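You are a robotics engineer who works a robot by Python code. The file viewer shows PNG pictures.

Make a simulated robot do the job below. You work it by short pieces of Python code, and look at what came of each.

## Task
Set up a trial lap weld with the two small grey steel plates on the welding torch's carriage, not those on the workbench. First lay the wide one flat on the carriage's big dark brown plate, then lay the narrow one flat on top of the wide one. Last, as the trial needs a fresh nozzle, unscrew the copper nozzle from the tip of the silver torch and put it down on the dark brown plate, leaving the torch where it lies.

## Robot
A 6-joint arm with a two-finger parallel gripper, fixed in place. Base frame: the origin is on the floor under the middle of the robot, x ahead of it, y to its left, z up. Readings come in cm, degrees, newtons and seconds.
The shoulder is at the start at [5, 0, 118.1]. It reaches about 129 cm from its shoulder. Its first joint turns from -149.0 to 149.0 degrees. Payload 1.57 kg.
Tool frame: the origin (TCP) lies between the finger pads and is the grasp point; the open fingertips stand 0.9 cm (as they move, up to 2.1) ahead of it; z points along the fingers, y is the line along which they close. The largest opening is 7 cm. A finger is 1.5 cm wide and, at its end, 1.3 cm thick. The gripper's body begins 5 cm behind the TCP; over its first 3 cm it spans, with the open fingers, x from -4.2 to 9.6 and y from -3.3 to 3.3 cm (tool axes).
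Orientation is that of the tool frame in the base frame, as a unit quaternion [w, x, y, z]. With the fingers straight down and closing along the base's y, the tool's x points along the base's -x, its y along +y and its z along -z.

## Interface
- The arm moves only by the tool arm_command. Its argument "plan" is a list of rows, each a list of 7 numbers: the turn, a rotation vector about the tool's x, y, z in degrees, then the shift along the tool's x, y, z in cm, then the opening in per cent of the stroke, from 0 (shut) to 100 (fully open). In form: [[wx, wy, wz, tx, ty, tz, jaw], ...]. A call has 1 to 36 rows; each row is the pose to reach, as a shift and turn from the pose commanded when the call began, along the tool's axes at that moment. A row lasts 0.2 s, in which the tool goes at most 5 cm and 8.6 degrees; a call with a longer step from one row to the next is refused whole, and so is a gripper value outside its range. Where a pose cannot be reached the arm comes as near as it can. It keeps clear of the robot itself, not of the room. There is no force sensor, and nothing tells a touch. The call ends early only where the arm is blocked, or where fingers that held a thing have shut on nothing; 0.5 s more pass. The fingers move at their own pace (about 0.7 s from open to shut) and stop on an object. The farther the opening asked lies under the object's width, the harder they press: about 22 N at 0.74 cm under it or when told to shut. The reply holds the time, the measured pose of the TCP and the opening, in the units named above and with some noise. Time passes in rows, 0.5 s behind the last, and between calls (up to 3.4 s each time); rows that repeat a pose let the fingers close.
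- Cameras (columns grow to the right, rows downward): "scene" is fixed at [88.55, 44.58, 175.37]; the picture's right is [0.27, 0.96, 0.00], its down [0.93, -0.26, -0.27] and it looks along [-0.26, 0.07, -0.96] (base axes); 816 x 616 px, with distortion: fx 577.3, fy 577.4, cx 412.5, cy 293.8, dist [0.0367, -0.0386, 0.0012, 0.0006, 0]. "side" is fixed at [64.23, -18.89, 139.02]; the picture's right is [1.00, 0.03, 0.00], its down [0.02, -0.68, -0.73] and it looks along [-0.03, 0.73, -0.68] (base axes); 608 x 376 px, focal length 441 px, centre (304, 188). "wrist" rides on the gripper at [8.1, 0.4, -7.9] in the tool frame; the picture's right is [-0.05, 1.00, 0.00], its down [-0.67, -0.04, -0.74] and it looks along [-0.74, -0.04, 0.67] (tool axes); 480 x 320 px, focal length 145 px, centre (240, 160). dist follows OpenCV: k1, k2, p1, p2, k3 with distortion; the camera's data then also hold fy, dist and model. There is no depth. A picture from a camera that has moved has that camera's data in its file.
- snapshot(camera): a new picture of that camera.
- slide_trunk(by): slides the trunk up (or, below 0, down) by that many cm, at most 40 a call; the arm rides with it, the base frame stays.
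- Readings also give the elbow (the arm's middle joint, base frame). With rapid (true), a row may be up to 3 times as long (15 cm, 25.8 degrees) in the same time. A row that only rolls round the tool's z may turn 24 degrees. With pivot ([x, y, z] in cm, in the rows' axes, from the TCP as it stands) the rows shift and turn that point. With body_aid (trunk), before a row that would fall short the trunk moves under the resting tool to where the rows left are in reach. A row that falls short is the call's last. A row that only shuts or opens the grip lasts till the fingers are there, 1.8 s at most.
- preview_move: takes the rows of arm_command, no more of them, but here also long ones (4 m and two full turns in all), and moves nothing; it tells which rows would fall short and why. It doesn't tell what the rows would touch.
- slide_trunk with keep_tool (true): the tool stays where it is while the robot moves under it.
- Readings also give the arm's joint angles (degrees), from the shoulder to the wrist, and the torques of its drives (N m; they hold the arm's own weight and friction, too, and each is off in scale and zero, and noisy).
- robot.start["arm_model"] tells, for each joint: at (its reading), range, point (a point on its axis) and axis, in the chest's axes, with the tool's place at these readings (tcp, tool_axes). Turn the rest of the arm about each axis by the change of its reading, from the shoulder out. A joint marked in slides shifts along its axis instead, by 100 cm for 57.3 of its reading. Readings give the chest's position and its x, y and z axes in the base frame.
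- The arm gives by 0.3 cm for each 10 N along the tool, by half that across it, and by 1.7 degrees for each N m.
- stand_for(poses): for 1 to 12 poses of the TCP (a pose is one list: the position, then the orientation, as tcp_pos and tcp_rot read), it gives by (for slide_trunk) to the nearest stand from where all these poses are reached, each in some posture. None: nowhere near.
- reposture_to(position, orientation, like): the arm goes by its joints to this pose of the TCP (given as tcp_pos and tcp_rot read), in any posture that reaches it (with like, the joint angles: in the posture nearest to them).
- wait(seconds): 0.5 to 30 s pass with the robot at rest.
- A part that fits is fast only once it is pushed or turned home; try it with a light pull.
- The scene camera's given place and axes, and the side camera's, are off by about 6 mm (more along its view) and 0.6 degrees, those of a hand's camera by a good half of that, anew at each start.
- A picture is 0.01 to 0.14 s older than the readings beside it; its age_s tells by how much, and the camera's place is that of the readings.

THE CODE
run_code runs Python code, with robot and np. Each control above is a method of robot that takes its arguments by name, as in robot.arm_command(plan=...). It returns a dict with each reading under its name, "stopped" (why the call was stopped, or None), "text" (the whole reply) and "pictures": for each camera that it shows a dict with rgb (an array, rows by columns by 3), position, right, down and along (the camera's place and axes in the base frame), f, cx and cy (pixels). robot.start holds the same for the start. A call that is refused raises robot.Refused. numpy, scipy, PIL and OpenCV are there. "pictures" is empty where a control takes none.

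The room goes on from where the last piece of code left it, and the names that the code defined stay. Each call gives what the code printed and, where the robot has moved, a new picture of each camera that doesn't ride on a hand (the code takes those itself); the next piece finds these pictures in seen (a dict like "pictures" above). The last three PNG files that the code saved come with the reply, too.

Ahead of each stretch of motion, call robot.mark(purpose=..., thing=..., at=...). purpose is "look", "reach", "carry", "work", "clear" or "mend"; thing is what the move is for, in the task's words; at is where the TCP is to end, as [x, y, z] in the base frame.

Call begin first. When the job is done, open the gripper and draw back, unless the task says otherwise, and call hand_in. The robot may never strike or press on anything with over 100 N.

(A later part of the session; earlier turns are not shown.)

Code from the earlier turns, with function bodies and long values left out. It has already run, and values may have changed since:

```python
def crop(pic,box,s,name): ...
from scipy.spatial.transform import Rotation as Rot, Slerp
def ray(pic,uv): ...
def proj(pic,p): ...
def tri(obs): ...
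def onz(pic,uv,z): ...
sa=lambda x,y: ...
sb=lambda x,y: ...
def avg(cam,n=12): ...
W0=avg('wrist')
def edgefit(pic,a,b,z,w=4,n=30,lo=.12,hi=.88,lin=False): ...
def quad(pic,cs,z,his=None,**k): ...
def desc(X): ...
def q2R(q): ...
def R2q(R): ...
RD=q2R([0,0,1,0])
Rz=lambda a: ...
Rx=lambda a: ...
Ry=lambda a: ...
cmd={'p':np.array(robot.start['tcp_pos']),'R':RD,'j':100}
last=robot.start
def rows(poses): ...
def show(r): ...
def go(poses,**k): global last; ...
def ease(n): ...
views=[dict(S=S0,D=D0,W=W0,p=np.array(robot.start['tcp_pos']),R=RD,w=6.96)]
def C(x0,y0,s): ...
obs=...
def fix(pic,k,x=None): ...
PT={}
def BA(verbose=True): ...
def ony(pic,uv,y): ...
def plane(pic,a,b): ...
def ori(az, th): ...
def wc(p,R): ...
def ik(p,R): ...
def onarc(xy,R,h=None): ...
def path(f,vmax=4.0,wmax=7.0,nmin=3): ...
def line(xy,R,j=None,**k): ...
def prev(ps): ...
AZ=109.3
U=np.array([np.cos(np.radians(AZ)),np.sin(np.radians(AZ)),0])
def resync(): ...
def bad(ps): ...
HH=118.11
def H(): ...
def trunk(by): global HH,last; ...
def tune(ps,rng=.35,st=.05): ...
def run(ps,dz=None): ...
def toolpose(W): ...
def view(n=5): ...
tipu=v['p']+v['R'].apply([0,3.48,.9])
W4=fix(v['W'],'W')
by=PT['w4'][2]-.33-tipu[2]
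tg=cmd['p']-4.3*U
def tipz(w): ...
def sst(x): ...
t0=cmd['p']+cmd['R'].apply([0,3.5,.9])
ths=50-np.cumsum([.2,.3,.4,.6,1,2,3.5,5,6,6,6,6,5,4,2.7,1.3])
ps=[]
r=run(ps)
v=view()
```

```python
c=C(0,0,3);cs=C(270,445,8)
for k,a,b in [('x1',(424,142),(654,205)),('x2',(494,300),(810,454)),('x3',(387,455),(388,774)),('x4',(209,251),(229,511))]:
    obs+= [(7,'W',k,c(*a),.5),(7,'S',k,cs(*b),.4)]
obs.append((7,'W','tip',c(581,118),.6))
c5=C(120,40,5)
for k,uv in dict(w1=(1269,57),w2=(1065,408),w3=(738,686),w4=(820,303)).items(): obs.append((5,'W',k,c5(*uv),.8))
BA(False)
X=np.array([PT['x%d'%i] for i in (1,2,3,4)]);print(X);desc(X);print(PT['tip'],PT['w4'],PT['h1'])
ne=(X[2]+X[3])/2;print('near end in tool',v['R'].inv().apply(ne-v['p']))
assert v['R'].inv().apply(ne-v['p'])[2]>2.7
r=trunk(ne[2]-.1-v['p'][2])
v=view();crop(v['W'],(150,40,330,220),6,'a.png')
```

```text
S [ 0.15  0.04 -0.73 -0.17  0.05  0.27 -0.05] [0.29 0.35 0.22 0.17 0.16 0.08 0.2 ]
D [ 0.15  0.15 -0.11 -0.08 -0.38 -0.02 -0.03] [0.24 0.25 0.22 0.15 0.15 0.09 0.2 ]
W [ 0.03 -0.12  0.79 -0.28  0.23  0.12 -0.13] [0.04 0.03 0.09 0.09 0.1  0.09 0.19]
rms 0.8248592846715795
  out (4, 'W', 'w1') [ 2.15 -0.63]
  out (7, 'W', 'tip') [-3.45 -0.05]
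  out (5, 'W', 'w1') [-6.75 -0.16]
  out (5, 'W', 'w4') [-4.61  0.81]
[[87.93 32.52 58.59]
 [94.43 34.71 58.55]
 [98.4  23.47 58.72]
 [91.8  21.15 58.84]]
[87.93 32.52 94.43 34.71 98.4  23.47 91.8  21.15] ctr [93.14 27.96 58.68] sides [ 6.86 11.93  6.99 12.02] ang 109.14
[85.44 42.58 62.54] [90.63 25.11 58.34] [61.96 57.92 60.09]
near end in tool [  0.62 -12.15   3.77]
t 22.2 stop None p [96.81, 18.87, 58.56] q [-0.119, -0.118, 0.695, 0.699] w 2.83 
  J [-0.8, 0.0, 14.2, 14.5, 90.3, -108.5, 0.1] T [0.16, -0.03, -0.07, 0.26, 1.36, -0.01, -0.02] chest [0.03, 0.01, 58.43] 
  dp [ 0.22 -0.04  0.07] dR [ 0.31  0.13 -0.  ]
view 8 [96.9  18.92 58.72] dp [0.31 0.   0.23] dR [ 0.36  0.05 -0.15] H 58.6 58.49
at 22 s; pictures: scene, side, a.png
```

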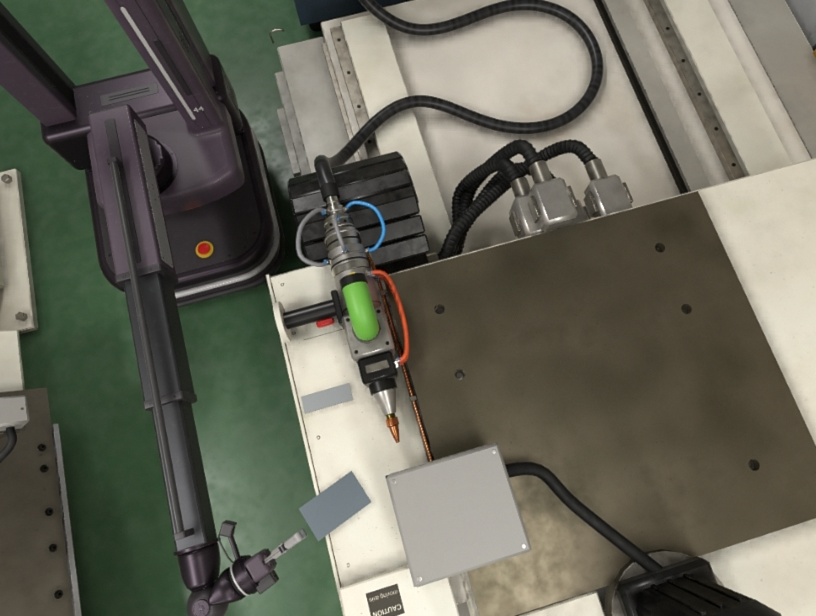

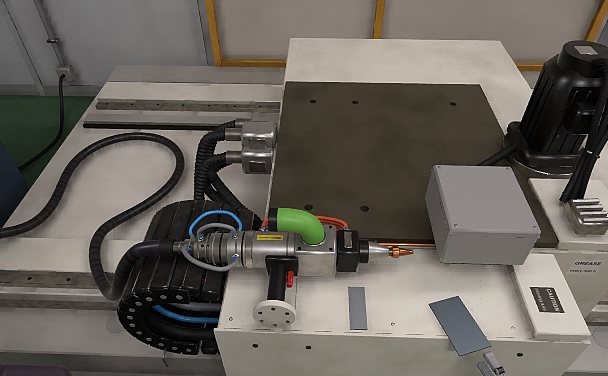

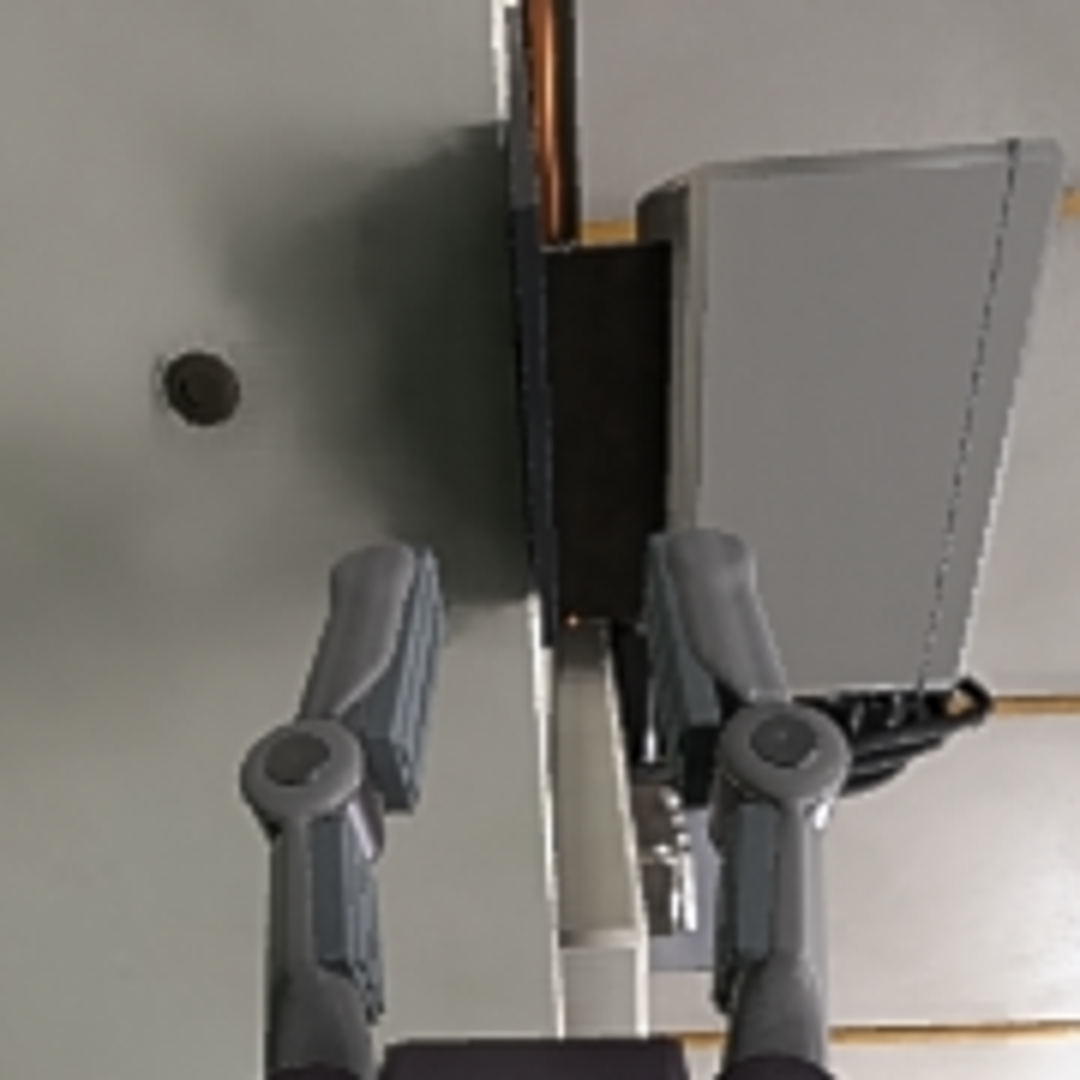

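```python
obs=[o for o in obs if not (o[0] in (5,7))]
BA(False)
tg=cmd['p']+cmd['R'].apply([.55,0,3.77])
ps=line(tg,cmd['R'],j=24,vmax=1.0)
ps+=[(ps[-1][0],ps[-1][1],0)]
robot.mark(purpose='reach',thing='wide grey steel plate',at=[float(x) for x in tg])
r=run(ps)
v=view();crop(v['W'],(150,40,330,220),6,'a.png');crop(v['S'],(270,445,405,560),8,'b.png')
```

```text
S [ 0.25 -0.04 -0.76 -0.22  0.02  0.19 -0.05] [0.3  0.35 0.23 0.18 0.16 0.09 0.2 ]
D [ 0.23  0.19 -0.15 -0.06 -0.42 -0.06 -0.02] [0.25 0.25 0.22 0.15 0.15 0.09 0.2 ]
W [ 0.01 -0.13  0.84 -0.26  0.3   0.11 -0.06] [0.04 0.03 0.09 0.09 0.1  0.1  0.18]
rms 0.455054789170075
tune 7 ############...
t 24.1 stop None p [95.25, 22.38, 58.43] q [-0.118, -0.118, 0.697, 0.698] w 0.31 
  J [-2.8, 0.0, 13.8, 14.0, 90.2, -106.5, 0.1] T [-0.08, -0.02, 0.0, -0.06, 1.7, 0.0, -0.03] chest [0.04, 0.01, 58.42] 
  dp [ 0.43  0.09 -0.06] dR [ 0.08  0.01 -0.1 ]
view 9 [95.25 22.25 58.58] dp [ 0.43 -0.04  0.09] dR [0.16 0.1  0.07] H 58.52 58.49
at 24 s; pictures: scene, side, a.png, b.png
```

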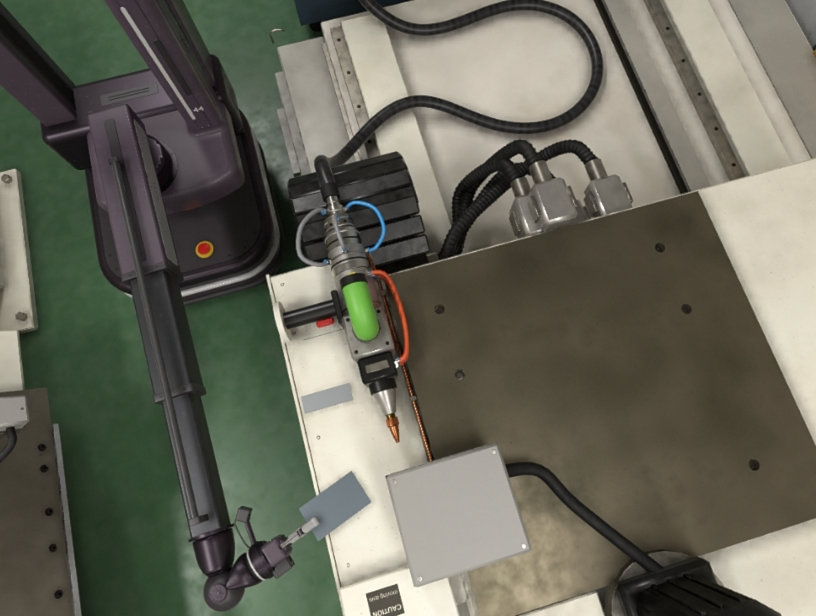

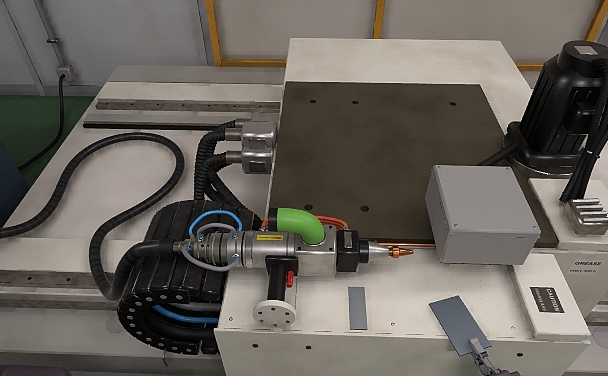

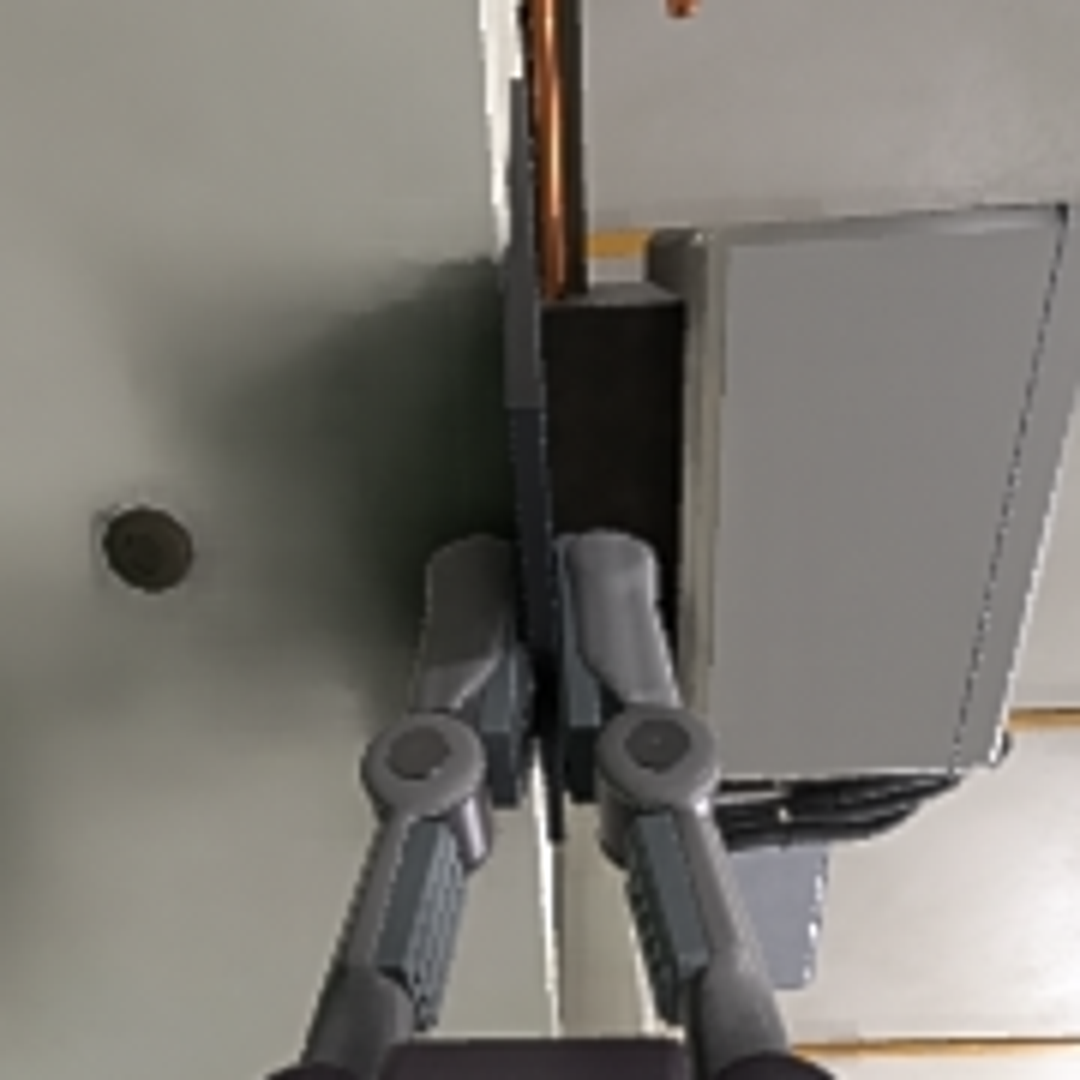

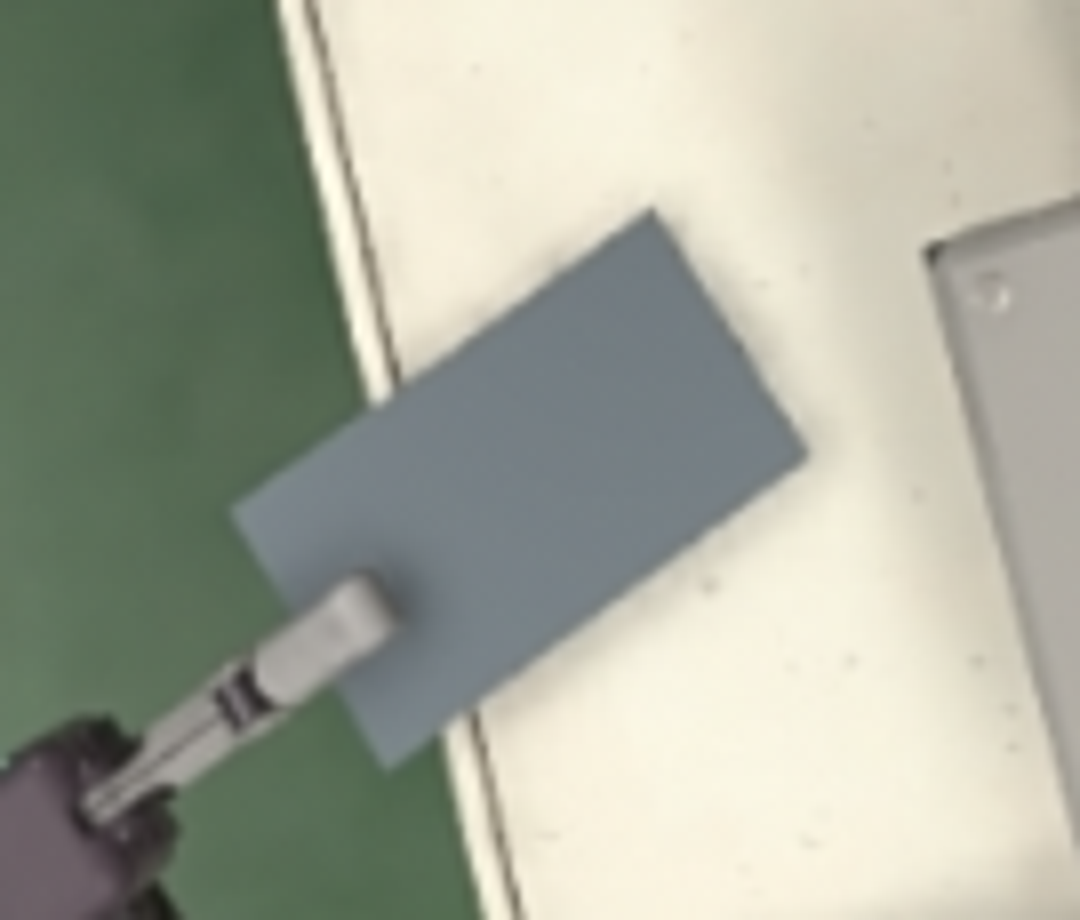

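```python
robot.mark(purpose='carry',thing='wide grey steel plate',at=[70,71,68.5])
r=trunk(80.5-HH)
v=view();crop(v['W'],(150,40,330,220),6,'a.png')
```

```text
t 26.9 stop None p [95.3, 22.36, 80.45] q [-0.118, -0.119, 0.697, 0.697] w 0.31 
  J [-2.8, 0.0, 13.8, 14.0, 90.0, -106.5, 0.0] T [-0.07, -0.03, 0.07, 0.13, 2.07, -0.01, 0.08] chest [-0.1, 0.05, 80.51] 
  dp [ 0.48  0.07 -0.05] dR [ 0.01 -0.08 -0.  ]
view 10 [95.42 22.15 80.62] dp [ 0.59 -0.14  0.12] dR [0.08 0.01 0.04] H 80.6 80.5
at 27 s; pictures: scene, side, a.png
```

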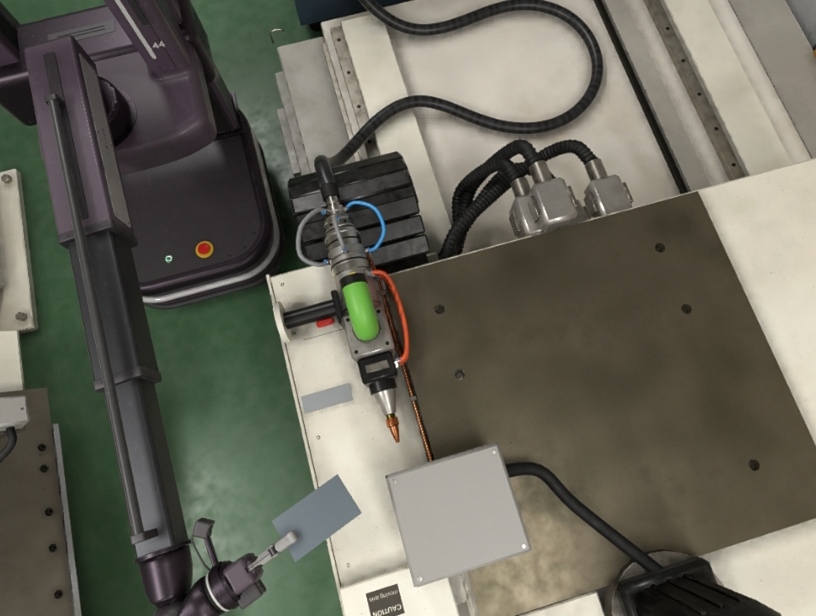

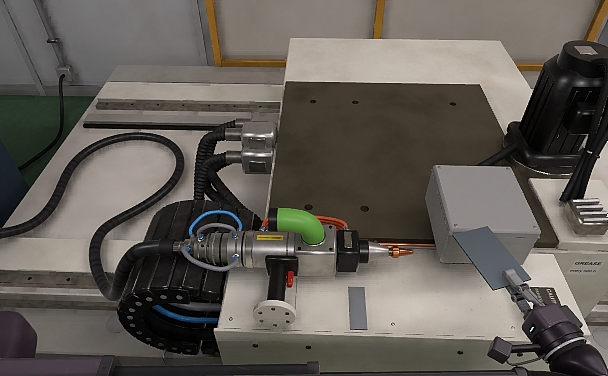

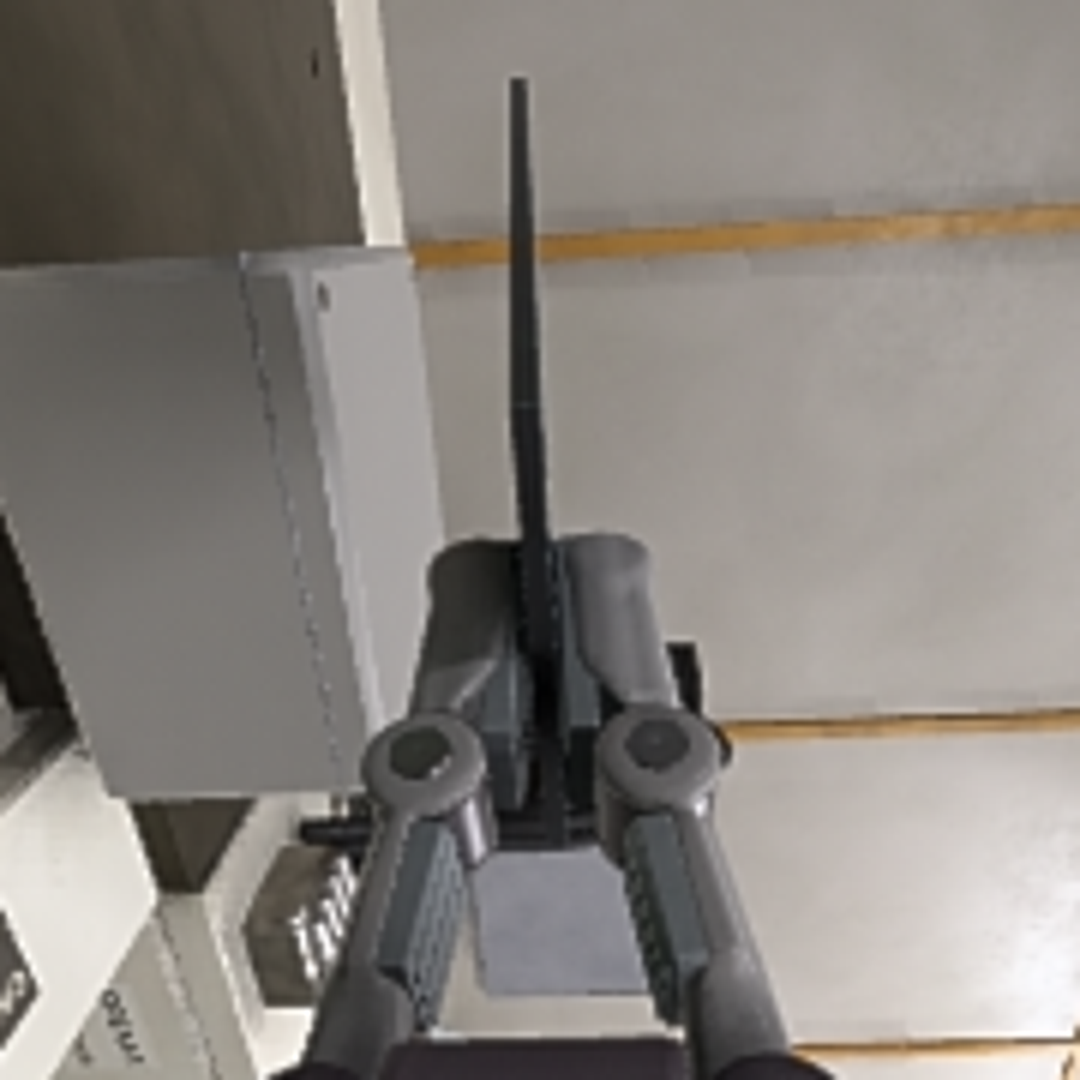

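```python
cmd['p']=cmd['p']+[.4,0,0]
p0=cmd['p'][:2].copy();yA=80.
p1=np.array([70,yA-12.1*np.cos(np.radians(37.5))])
def f(s):
    R=ori(AZ+(90-AZ)*s,37.5*sst((s-.25)/1.0)/sst(.75));return (onarc(p0+(p1-p0)*s,R),R,0)
ps=path(f,vmax=3.3)
for p,R,j in ps[::3]: print(p,'far',p+R.apply([0,0,12.1]),'cam',p+R.apply([8.3,0,-8]),'wr',wc(p,R))
r=run(ps)
v=view();crop(v['W'],(0,0,480,320),3,'a.png');crop(v['S'],(400,260,640,420),6,'b.png');crop(v['D'],(260,90,420,220),8,'c.png')
```

```text
[95.11 22.5  80.5 ] far [91.13 33.92 80.5 ] cam [89.91 12.21 80.5 ] wr [101.24   4.92  80.5 ]
[93.62 25.36 80.5 ] far [89.86 36.86 80.5 ] cam [88.21 15.18 80.5 ] wr [99.39  7.66 80.5 ]
[90.72 30.87 80.5 ] far [87.42 42.51 80.5 ] cam [84.92 20.91 80.5 ] wr [95.81 12.97 80.5 ]
[86.9  38.17 80.24] far [84.19 49.96 80.07] cam [80.6  28.51 80.35] wr [91.06 20.03 80.5 ]
[82.61 46.34 78.25] far [80.6  58.19 76.79] cam [75.76 37.12 79.22] wr [85.71 28.13 80.5 ]
[78.32 54.52 75.08] far [77.04 66.03 71.55] cam [70.92 46.   77.41] wr [80.3  36.83 80.5 ]
[74.5  61.82 72.06] far [73.85 72.58 66.58] cam [66.64 54.2  75.69] wr [75.5  45.26 80.5 ]
[71.61 67.33 70.08] far [71.39 77.36 63.3 ] cam [63.45 60.53 74.56] wr [71.94 51.92 80.5 ]
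[70.11 70.19 69.23] far [70.1  79.82 61.9 ] cam [61.82 63.82 74.07] wr [70.13 55.39 80.5 ]
tune 26 ..###..........
t 28.9 stop None p [89.96, 32.28, 80.45] q [-0.093, -0.096, 0.701, 0.7] w 0.31 
  J [-9.0, 0.0, 12.2, 12.4, 89.9, -96.3, -0.2] T [-0.07, -0.03, -0.3, -0.22, 1.98, -0.12, 0.04] chest [-0.09, 0.04, 80.47] 
  dp [ 19.96 -38.12  11.28] dR [37.19  4.79 14.89]
t: 28.9
tcp_pos: [89.96, 32.28, 80.45]
tcp_rot: [-0.093, -0.096, 0.701, 0.7]
gripper_width: 0.31
joint angles: [-9.0, 0.0, 12.2, 12.4, 89.9, -96.3, -0.2]
joint torques: [-0.07, -0.03, -0.3, -0.22, 1.98, -0.12, 0.04]
elbow: [85.21, 13.03, 80.64]
out of reach, approached as far as the arm can: row 8 (row 8: the arm can't take that pose from this posture; short by 0.9 cm and 0.0 degrees)
joints allow a turn about the tool's z of: [170.0, -170.0]
trunk travel left (down, up): [-30.0, 67.0]
chest position: [-0.09, 0.04, 80.47]
chest axes: [[1.0, 0.0, -0.0002], [0.0, 1.0, 0.0], [0.0002, 0.0, 1.0]]
Traceback (most recent call last):
  File "code21", line 8, in <module>
    r=run(ps)
  File "code13", line 18, in run
    if 'out of reach' in r['text'] or r['stopped']: print(r['text']);resync();raise Exception('short')
                                                                              ^^^^^^^^^^^^^^^^^^^^^^^^
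Exception: short
at 29 s; pictures: scene, side
```

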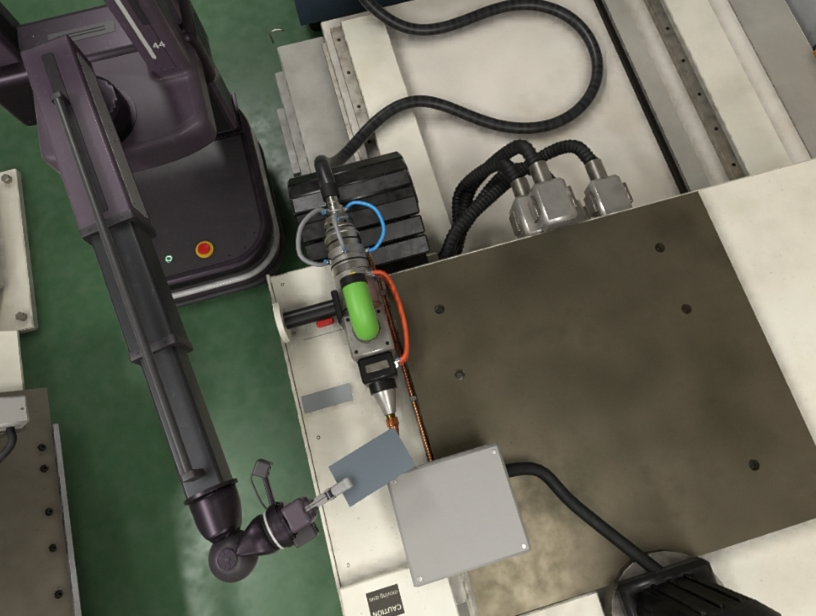

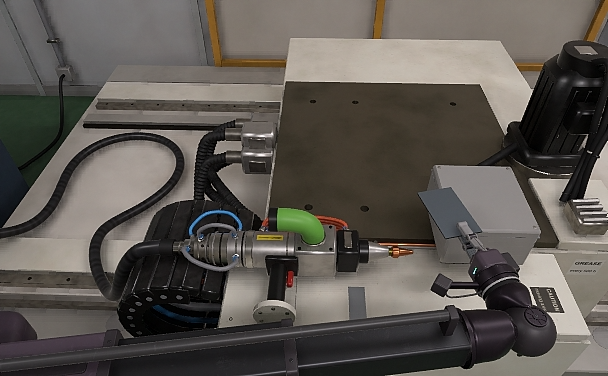

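```python
def window(mk,rng=.5,st=.04):
    ds=np.arange(-rng,rng+.001,st);ok=[not bad(mk(d)) for d in ds]
    best=[];cur=[]
    for d,o in zip(ds,ok):
        cur=cur+[d] if o else []
        if len(cur)>len(best):best=cur
    print('   ',''.join('#' if o else '.' for o in ok),np.round(np.mean(best),3) if best else None)
    return float(np.mean(best))
def ident():
    w=wc(cmd['p'],cmd['R']);e=np.array([w[0]-5,w[1],0]);e/=np.linalg.norm(e);t=np.array([-e[1],e[0],0]);Z=np.array([0,0,1.])
    b=onarc(cmd['p'],cmd['R']);R=cmd['R'];j=cmd['j']
    def mk(vec,d0,d1):
        ps=[(b+vec*s+Z*(d0+(d1-d0)*s),R,j) for s in np.linspace(0,1,9)[1:]] if vec.any() else []
        return ps+[(b+vec+Z*d1+(t*.7+e*.7)*a,R,j) for a in (1.2,2.4,1.2,0,-1.2,-2.4)]
    d0=window(lambda d:mk(0*e,d,d))
    de=window(lambda d:mk(-22*e,d0,d0+d));dt=window(lambda d:mk(25*t,d0,d0+d))
    g=-de/22*e+dt/25*t   # slope of the true level in my believed frame
    corr=Rot.from_rotvec([-g[1],g[0],0]);print('   corr',np.degrees(corr.as_rotvec()),d0)
    Rn=corr*R
    cmd['p']=onarc(cmd['p'],Rn)+Z*(cmd['p'][2]-b[2]-d0);cmd['R']=Rn
v=view()
cmd['p'][:2]=v['p'][:2]
ident();ident()
print(cmd['p'],np.degrees((v['R']*cmd['R'].inv()).as_rotvec()))
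```

```text
view 11 [90.05 32.3  80.51] dp [0.09 0.02 0.06] dR [ 0.08  0.01 -0.04] H 80.52 80.5
    ..################........ -0.12
    ...############........... -0.16
    ...#############.......... -0.14
   corr [0.25 0.46 0.  ] -0.12000000000000018
    .....################..... -0.0
    .......############....... -0.0
    .......#############...... 0.02
   corr [-0.05 -0.01  0.  ] -2.498001805406602e-16
[90.05 32.3  80.67] [-0.12 -0.45 -0.04]
at 29 s; pictures: scene, side
```

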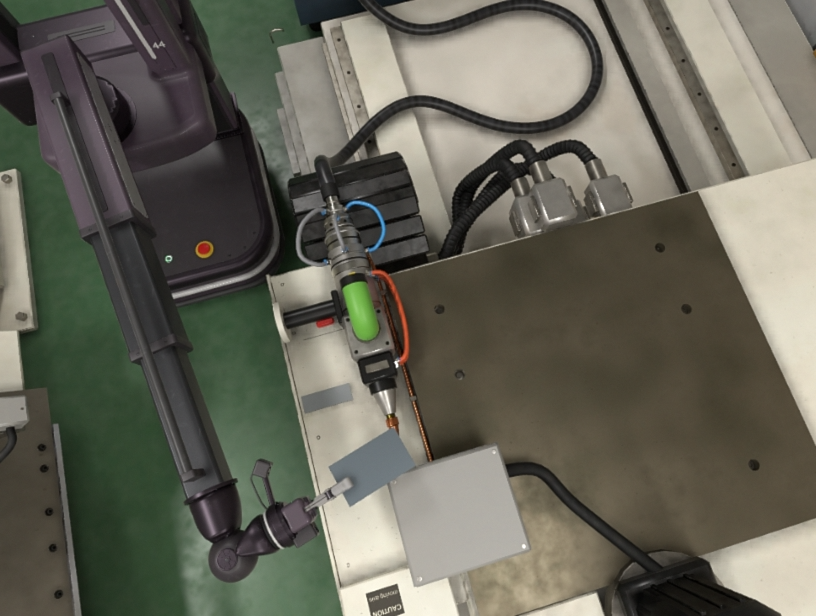

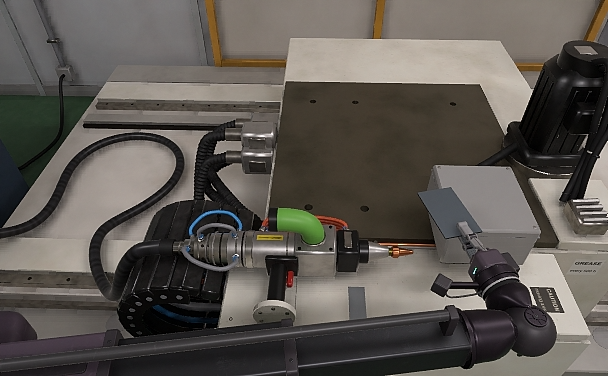

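```python
def run(ps,dz=None,minw=4):
    if dz is None:
        ds=np.arange(-.35,.351,.05);ok=[not bad([(p+[0,0,d],R,j) for p,R,j in ps]) for d in ds]
        print('tune',len(ps),''.join('#' if o else '.' for o in ok));best=[];cur=[]
        for d,o in zip(ds,ok):
            cur=cur+[d] if o else []
            if len(cur)>len(best):best=cur
        if len(best)<minw: prev(ps);raise Exception('no window')
        dz=float(np.mean(best))
    cmd['p']=cmd['p']-[0,0,dz];r=go(ps)
    if 'out of reach' in r['text'] or r['stopped']: print(r['text']);resync();raise Exception('short')
    return r
p0=cmd['p'][:2].copy();zz=cmd['R'].apply([0,0,1]);az0=np.degrees(np.arctan2(zz[1],zz[0]))
def f(s):
    R=ori(az0+(90-az0)*s,37.5*sst((s-.05)/1.25)/sst(.76));return (onarc(p0+(p1-p0)*s,R),R,0)
ps=path(f,vmax=3.3)
for p,R,j in ps[::3]: print(p,'far',p+R.apply([0,0,12.1]),'cam',p+R.apply([8.3,0,-8]),'wr',wc(p,R))
r=run(ps,minw=5)
v=view();crop(v['W'],(0,0,480,320),3,'a.png');crop(v['S'],(400,260,640,420),6,'b.png');crop(v['D'],(260,90,420,220),8,'c.png')
```

```text
[89.92 32.55 80.5 ] far [86.73 44.23 80.5 ] cam [84.02 22.65 80.5 ] wr [94.82 14.6  80.5 ]
[88.14 35.92 80.45] far [85.24 47.67 80.41] cam [82.01 26.16 80.47] wr [92.62 17.86 80.5 ]
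[84.85 42.18 79.44] far [82.47 54.02 78.74] cam [78.29 32.71 79.89] wr [88.52 23.97 80.5 ]
[80.74 49.99 76.87] far [79.04 61.74 74.5 ] cam [73.65 41.04 78.43] wr [83.35 31.93 80.5 ]
[76.51 58.03 73.55] far [75.54 69.21 69.02] cam [68.89 49.91 76.54] wr [78.01 40.83 80.5 ]
[72.87 64.95 70.85] far [72.47 75.29 64.57] cam [64.84 57.8  75.  ] wr [73.48 49.05 80.5 ]
[70.51 69.43 69.43] far [70.44 79.16 62.24] cam [62.26 62.94 74.19] wr [70.61 54.47 80.5 ]
tune 21 ...########....
t 33.7 stop None p [70.26, 70.44, 69.1] q [0.001, 0.0, 0.898, 0.44] w 0.31 
  J [-40.5, 0.0, 10.7, 10.9, 44.4, -58.9, 27.6] T [0.48, -0.02, 0.13, 0.13, 1.32, 0.84, -0.02] chest [-0.11, 0.06, 80.47] 
  dp [ 0.26  0.04 -0.07] dR [-0.29 -0.1  -0.05]
view 12 [70.23 70.42 69.1 ] dp [ 0.23  0.02 -0.07] dR [-0.23 -0.16 -0.09] H 80.49 80.5
at 34 s; pictures: scene, side, a.png, b.png, c.png
```

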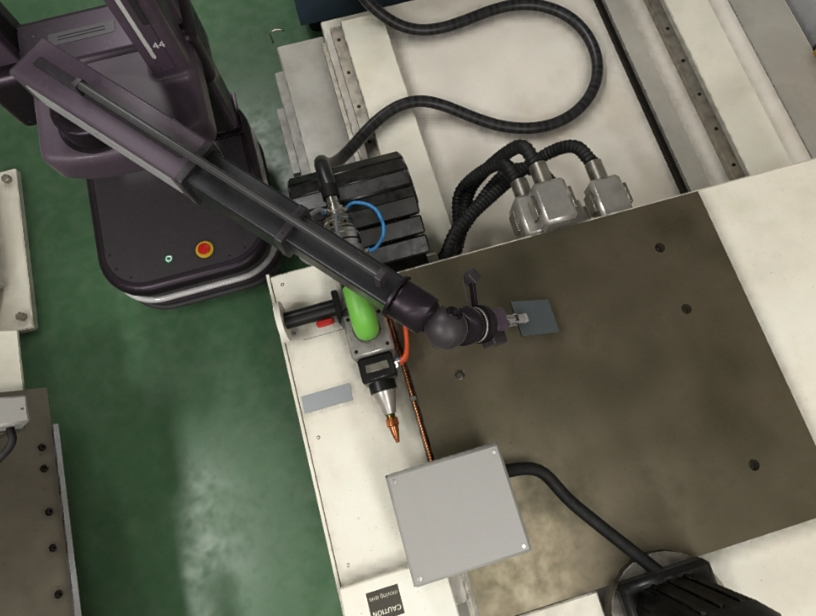

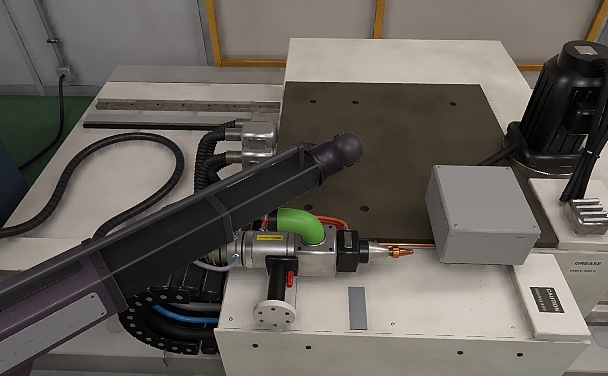

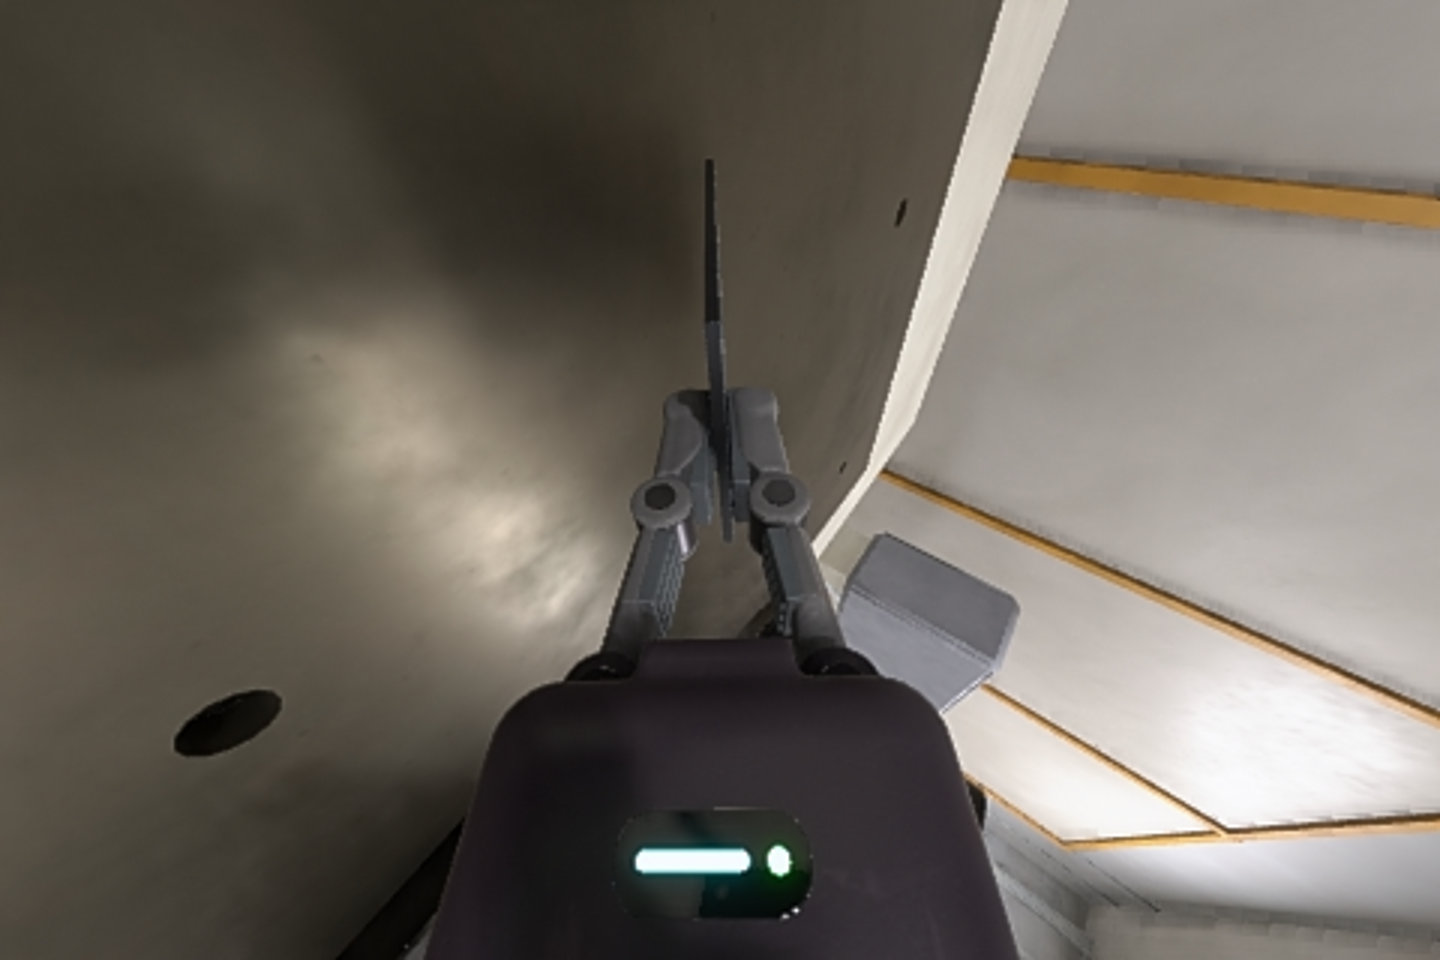

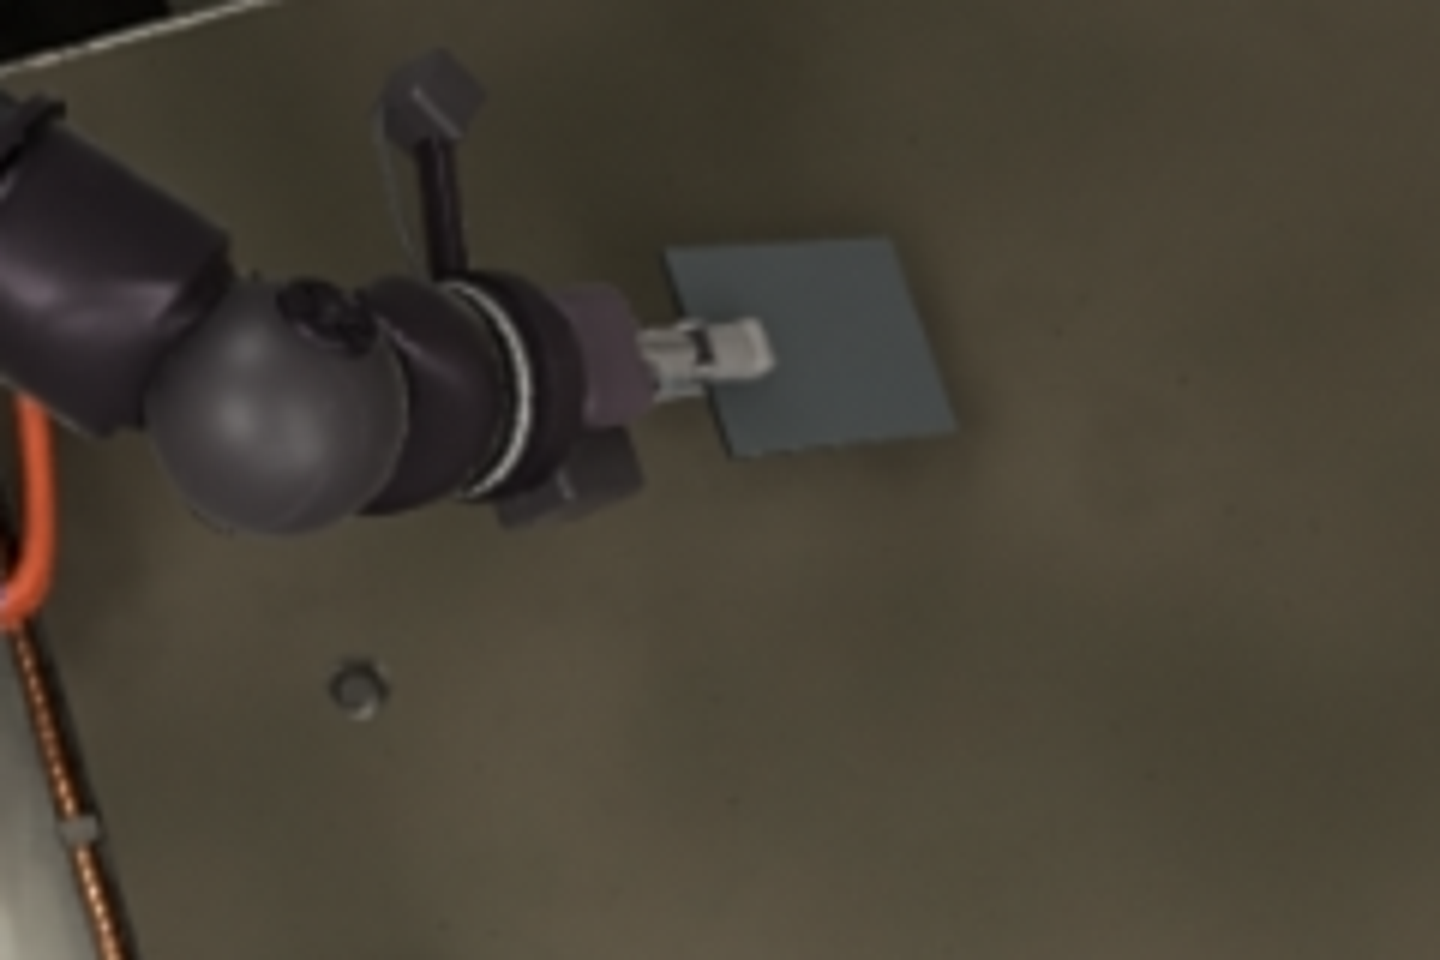

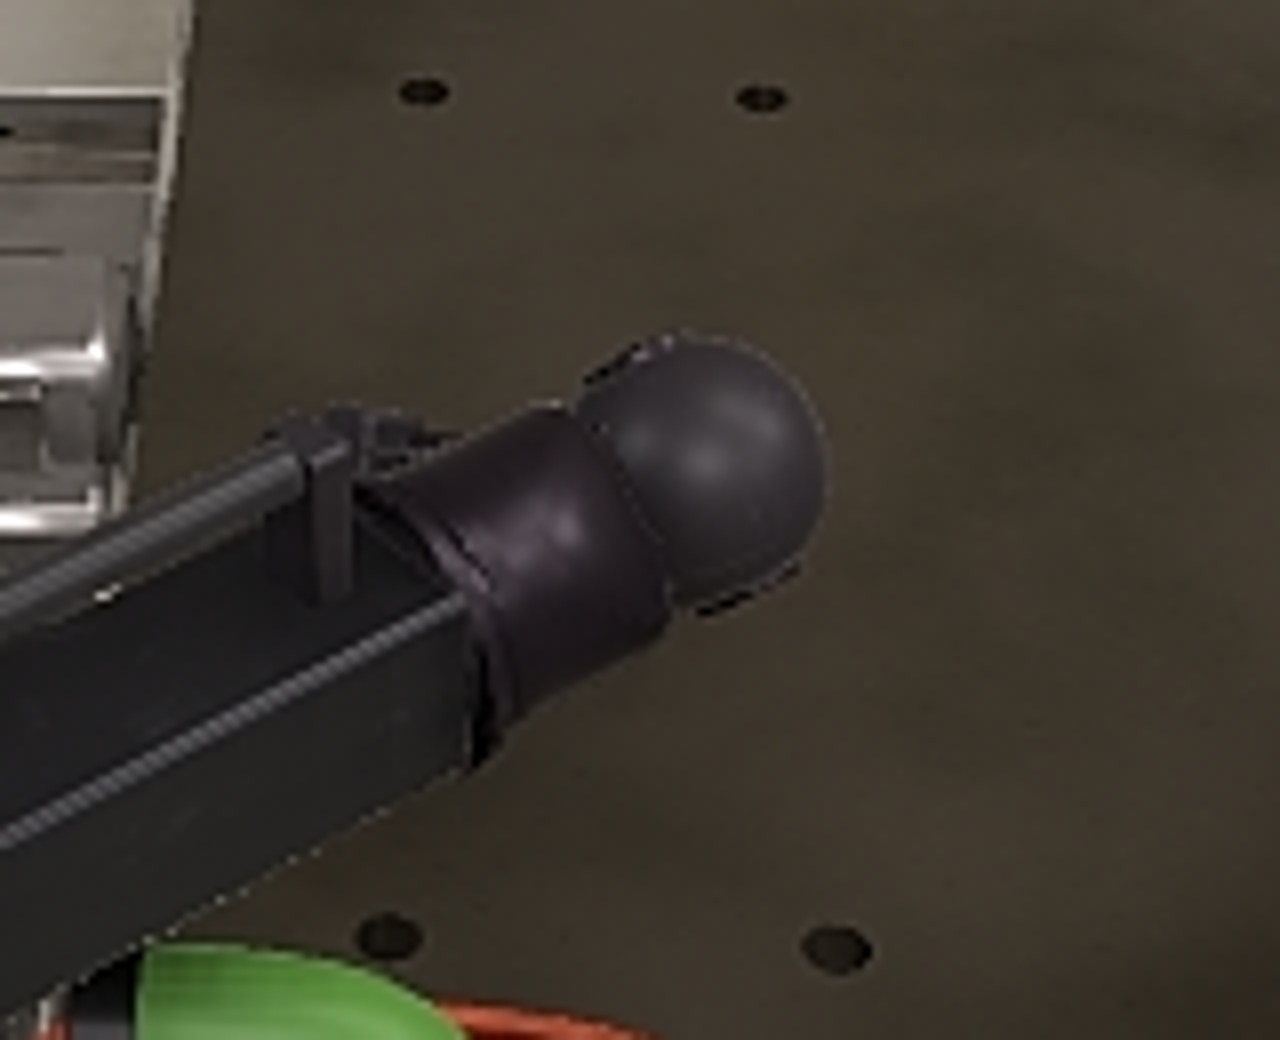

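```python
Sv=fix(v['S'],'S');Wv=fix(v['W'],'W');Dv=fix(v['D'],'D');c=C(0,0,3);cs=C(400,260,6);cd=C(260,90,8)
print(PT['h2'],PT['h4'],PT['h5'])
print(tri([(Sv,cs(358,688)),(Wv,c(228,722))]),tri([(Sv,cs(358,688)),(Dv,cd(836,950))]))
print(tri([(Sv,(686,308.7)),(Wv,c(901,212))]),tri([(Sv,(754,464.7)),(Wv,c(843,467))]))
def toolray(v,uv):
    o,d=ray(fix(v['W'],'W'),uv);return v['R'].inv().apply(o-v['p']),v['R'].inv().apply(d)
for uv in [(667,248),(892,238),(958,431),(736,458)]:
    o,d=ray(Sv,cs(*uv));o=v['R'].inv().apply(o-v['p']);d=v['R'].inv().apply(d);print(o+d*(.15-o[1])/d[1])
for uv,x in [((709,159),3.5),((713,321),3.5),((728,541),-3.5)]:
    o,d=toolray(v,c(*uv));print(o+d*(x-o[0])/d[0])
```

```text
[75.99 58.03 60.05] [ 75.75 106.96  60.05] [107.71 107.14  60.05]
(array([76.09, 58.1 , 59.91]), array([0.05, 0.05])) (array([76.02, 58.07, 59.92]), array([0.05, 0.05]))
(array([ 75.86, 106.8 ,  60.15]), array([0.1, 0.1])) (array([107.72, 107.04,  60.18]), array([0.04, 0.04]))
[3.91 0.15 0.11]
[ 3.7   0.15 11.72]
[-3.25  0.15 11.54]
[-3.17  0.15 -0.01]
[ 3.5  -0.22 12.24]
[3.5  0.03 0.33]
[-3.5   0.03  0.1 ]
at 34 s; pictures: none, as the robot has not moved
```

```python
ZB=59.95
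ps=[]
for th in (38.6,39.9,40.7,41.1):
    R=ori(90,th);ps.append((onarc([70,yA-12.1*np.cos(np.radians(th))],R),R,0))
def lay(th,w,s):
    R=ori(90,th);off=R.apply([0,-w/2,tipz(w)-s]);z=onarc([0,0],R)[2]+off[2]-ZB
    By=yA-.1-np.sqrt(144-min(z,7.9)**2);return (onarc([70,By-off[1]],R),R,w/7*100),z
ps.append((ps[-1][0],ps[-1][1],19))
for k in ease(13):
    q,z=lay(41.1+(72-41.1)*k,1.33+3.07*min(1,k*1.15),1.9-.4*k);ps.append(q);print(q[0],round(q[2]),round(z,2))
pe,Re,je=ps[-1]
robot.mark(purpose='carry',thing='wide grey steel plate',at=[float(x) for x in pe])
for d in (.12,.28,.46,.66,.9,1.3,1.9,2.4): ps.append((pe-[0,d,0],Re,je))
print(ps[4][0])
r=run(ps)
v=view();crop(v['W'],(0,0,480,320),3,'a.png');crop(v['S'],(400,260,640,420),6,'b.png')
```

```text
[70.   70.87 68.14] 20 7.53
[70.   70.61 67.79] 22 7.12
[70.   70.29 67.28] 26 6.52
[70.   70.   66.65] 30 5.79
[70.   69.8  65.98] 36 5.02
[70.  69.7 65.3] 41 4.27
[70.   69.7  64.66] 47 3.59
[70.   69.78 64.1 ] 53 3.02
[70.   69.91 63.63] 58 2.58
[70.   70.06 63.27] 63 2.27
[70.   70.06 63.01] 63 2.06
[70.   70.05 62.85] 63 1.94
[70.   70.05 62.8 ] 63 1.9
[70.   70.88 68.27]
tune 26 .......########
t 39.4 stop None p [70.04, 67.7, 62.83] q [0.002, 0.003, 0.988, 0.153] w 4.37 
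  J [-43.6, 0.0, 11.9, 12.1, 12.8, -77.7, 42.6] T [0.12, -0.03, 0.27, 0.23, 0.35, 0.29, 0.01] chest [-0.12, 0.04, 80.53] 
  dp [0.04 0.05 0.03] dR [-0.39 -0.17 -0.38]
view 13 [70.09 67.58 62.83] dp [ 0.09 -0.07  0.03] dR [-0.26 -0.13 -0.29] H 80.56 80.5
at 39 s; pictures: scene, side, a.png, b.png
```

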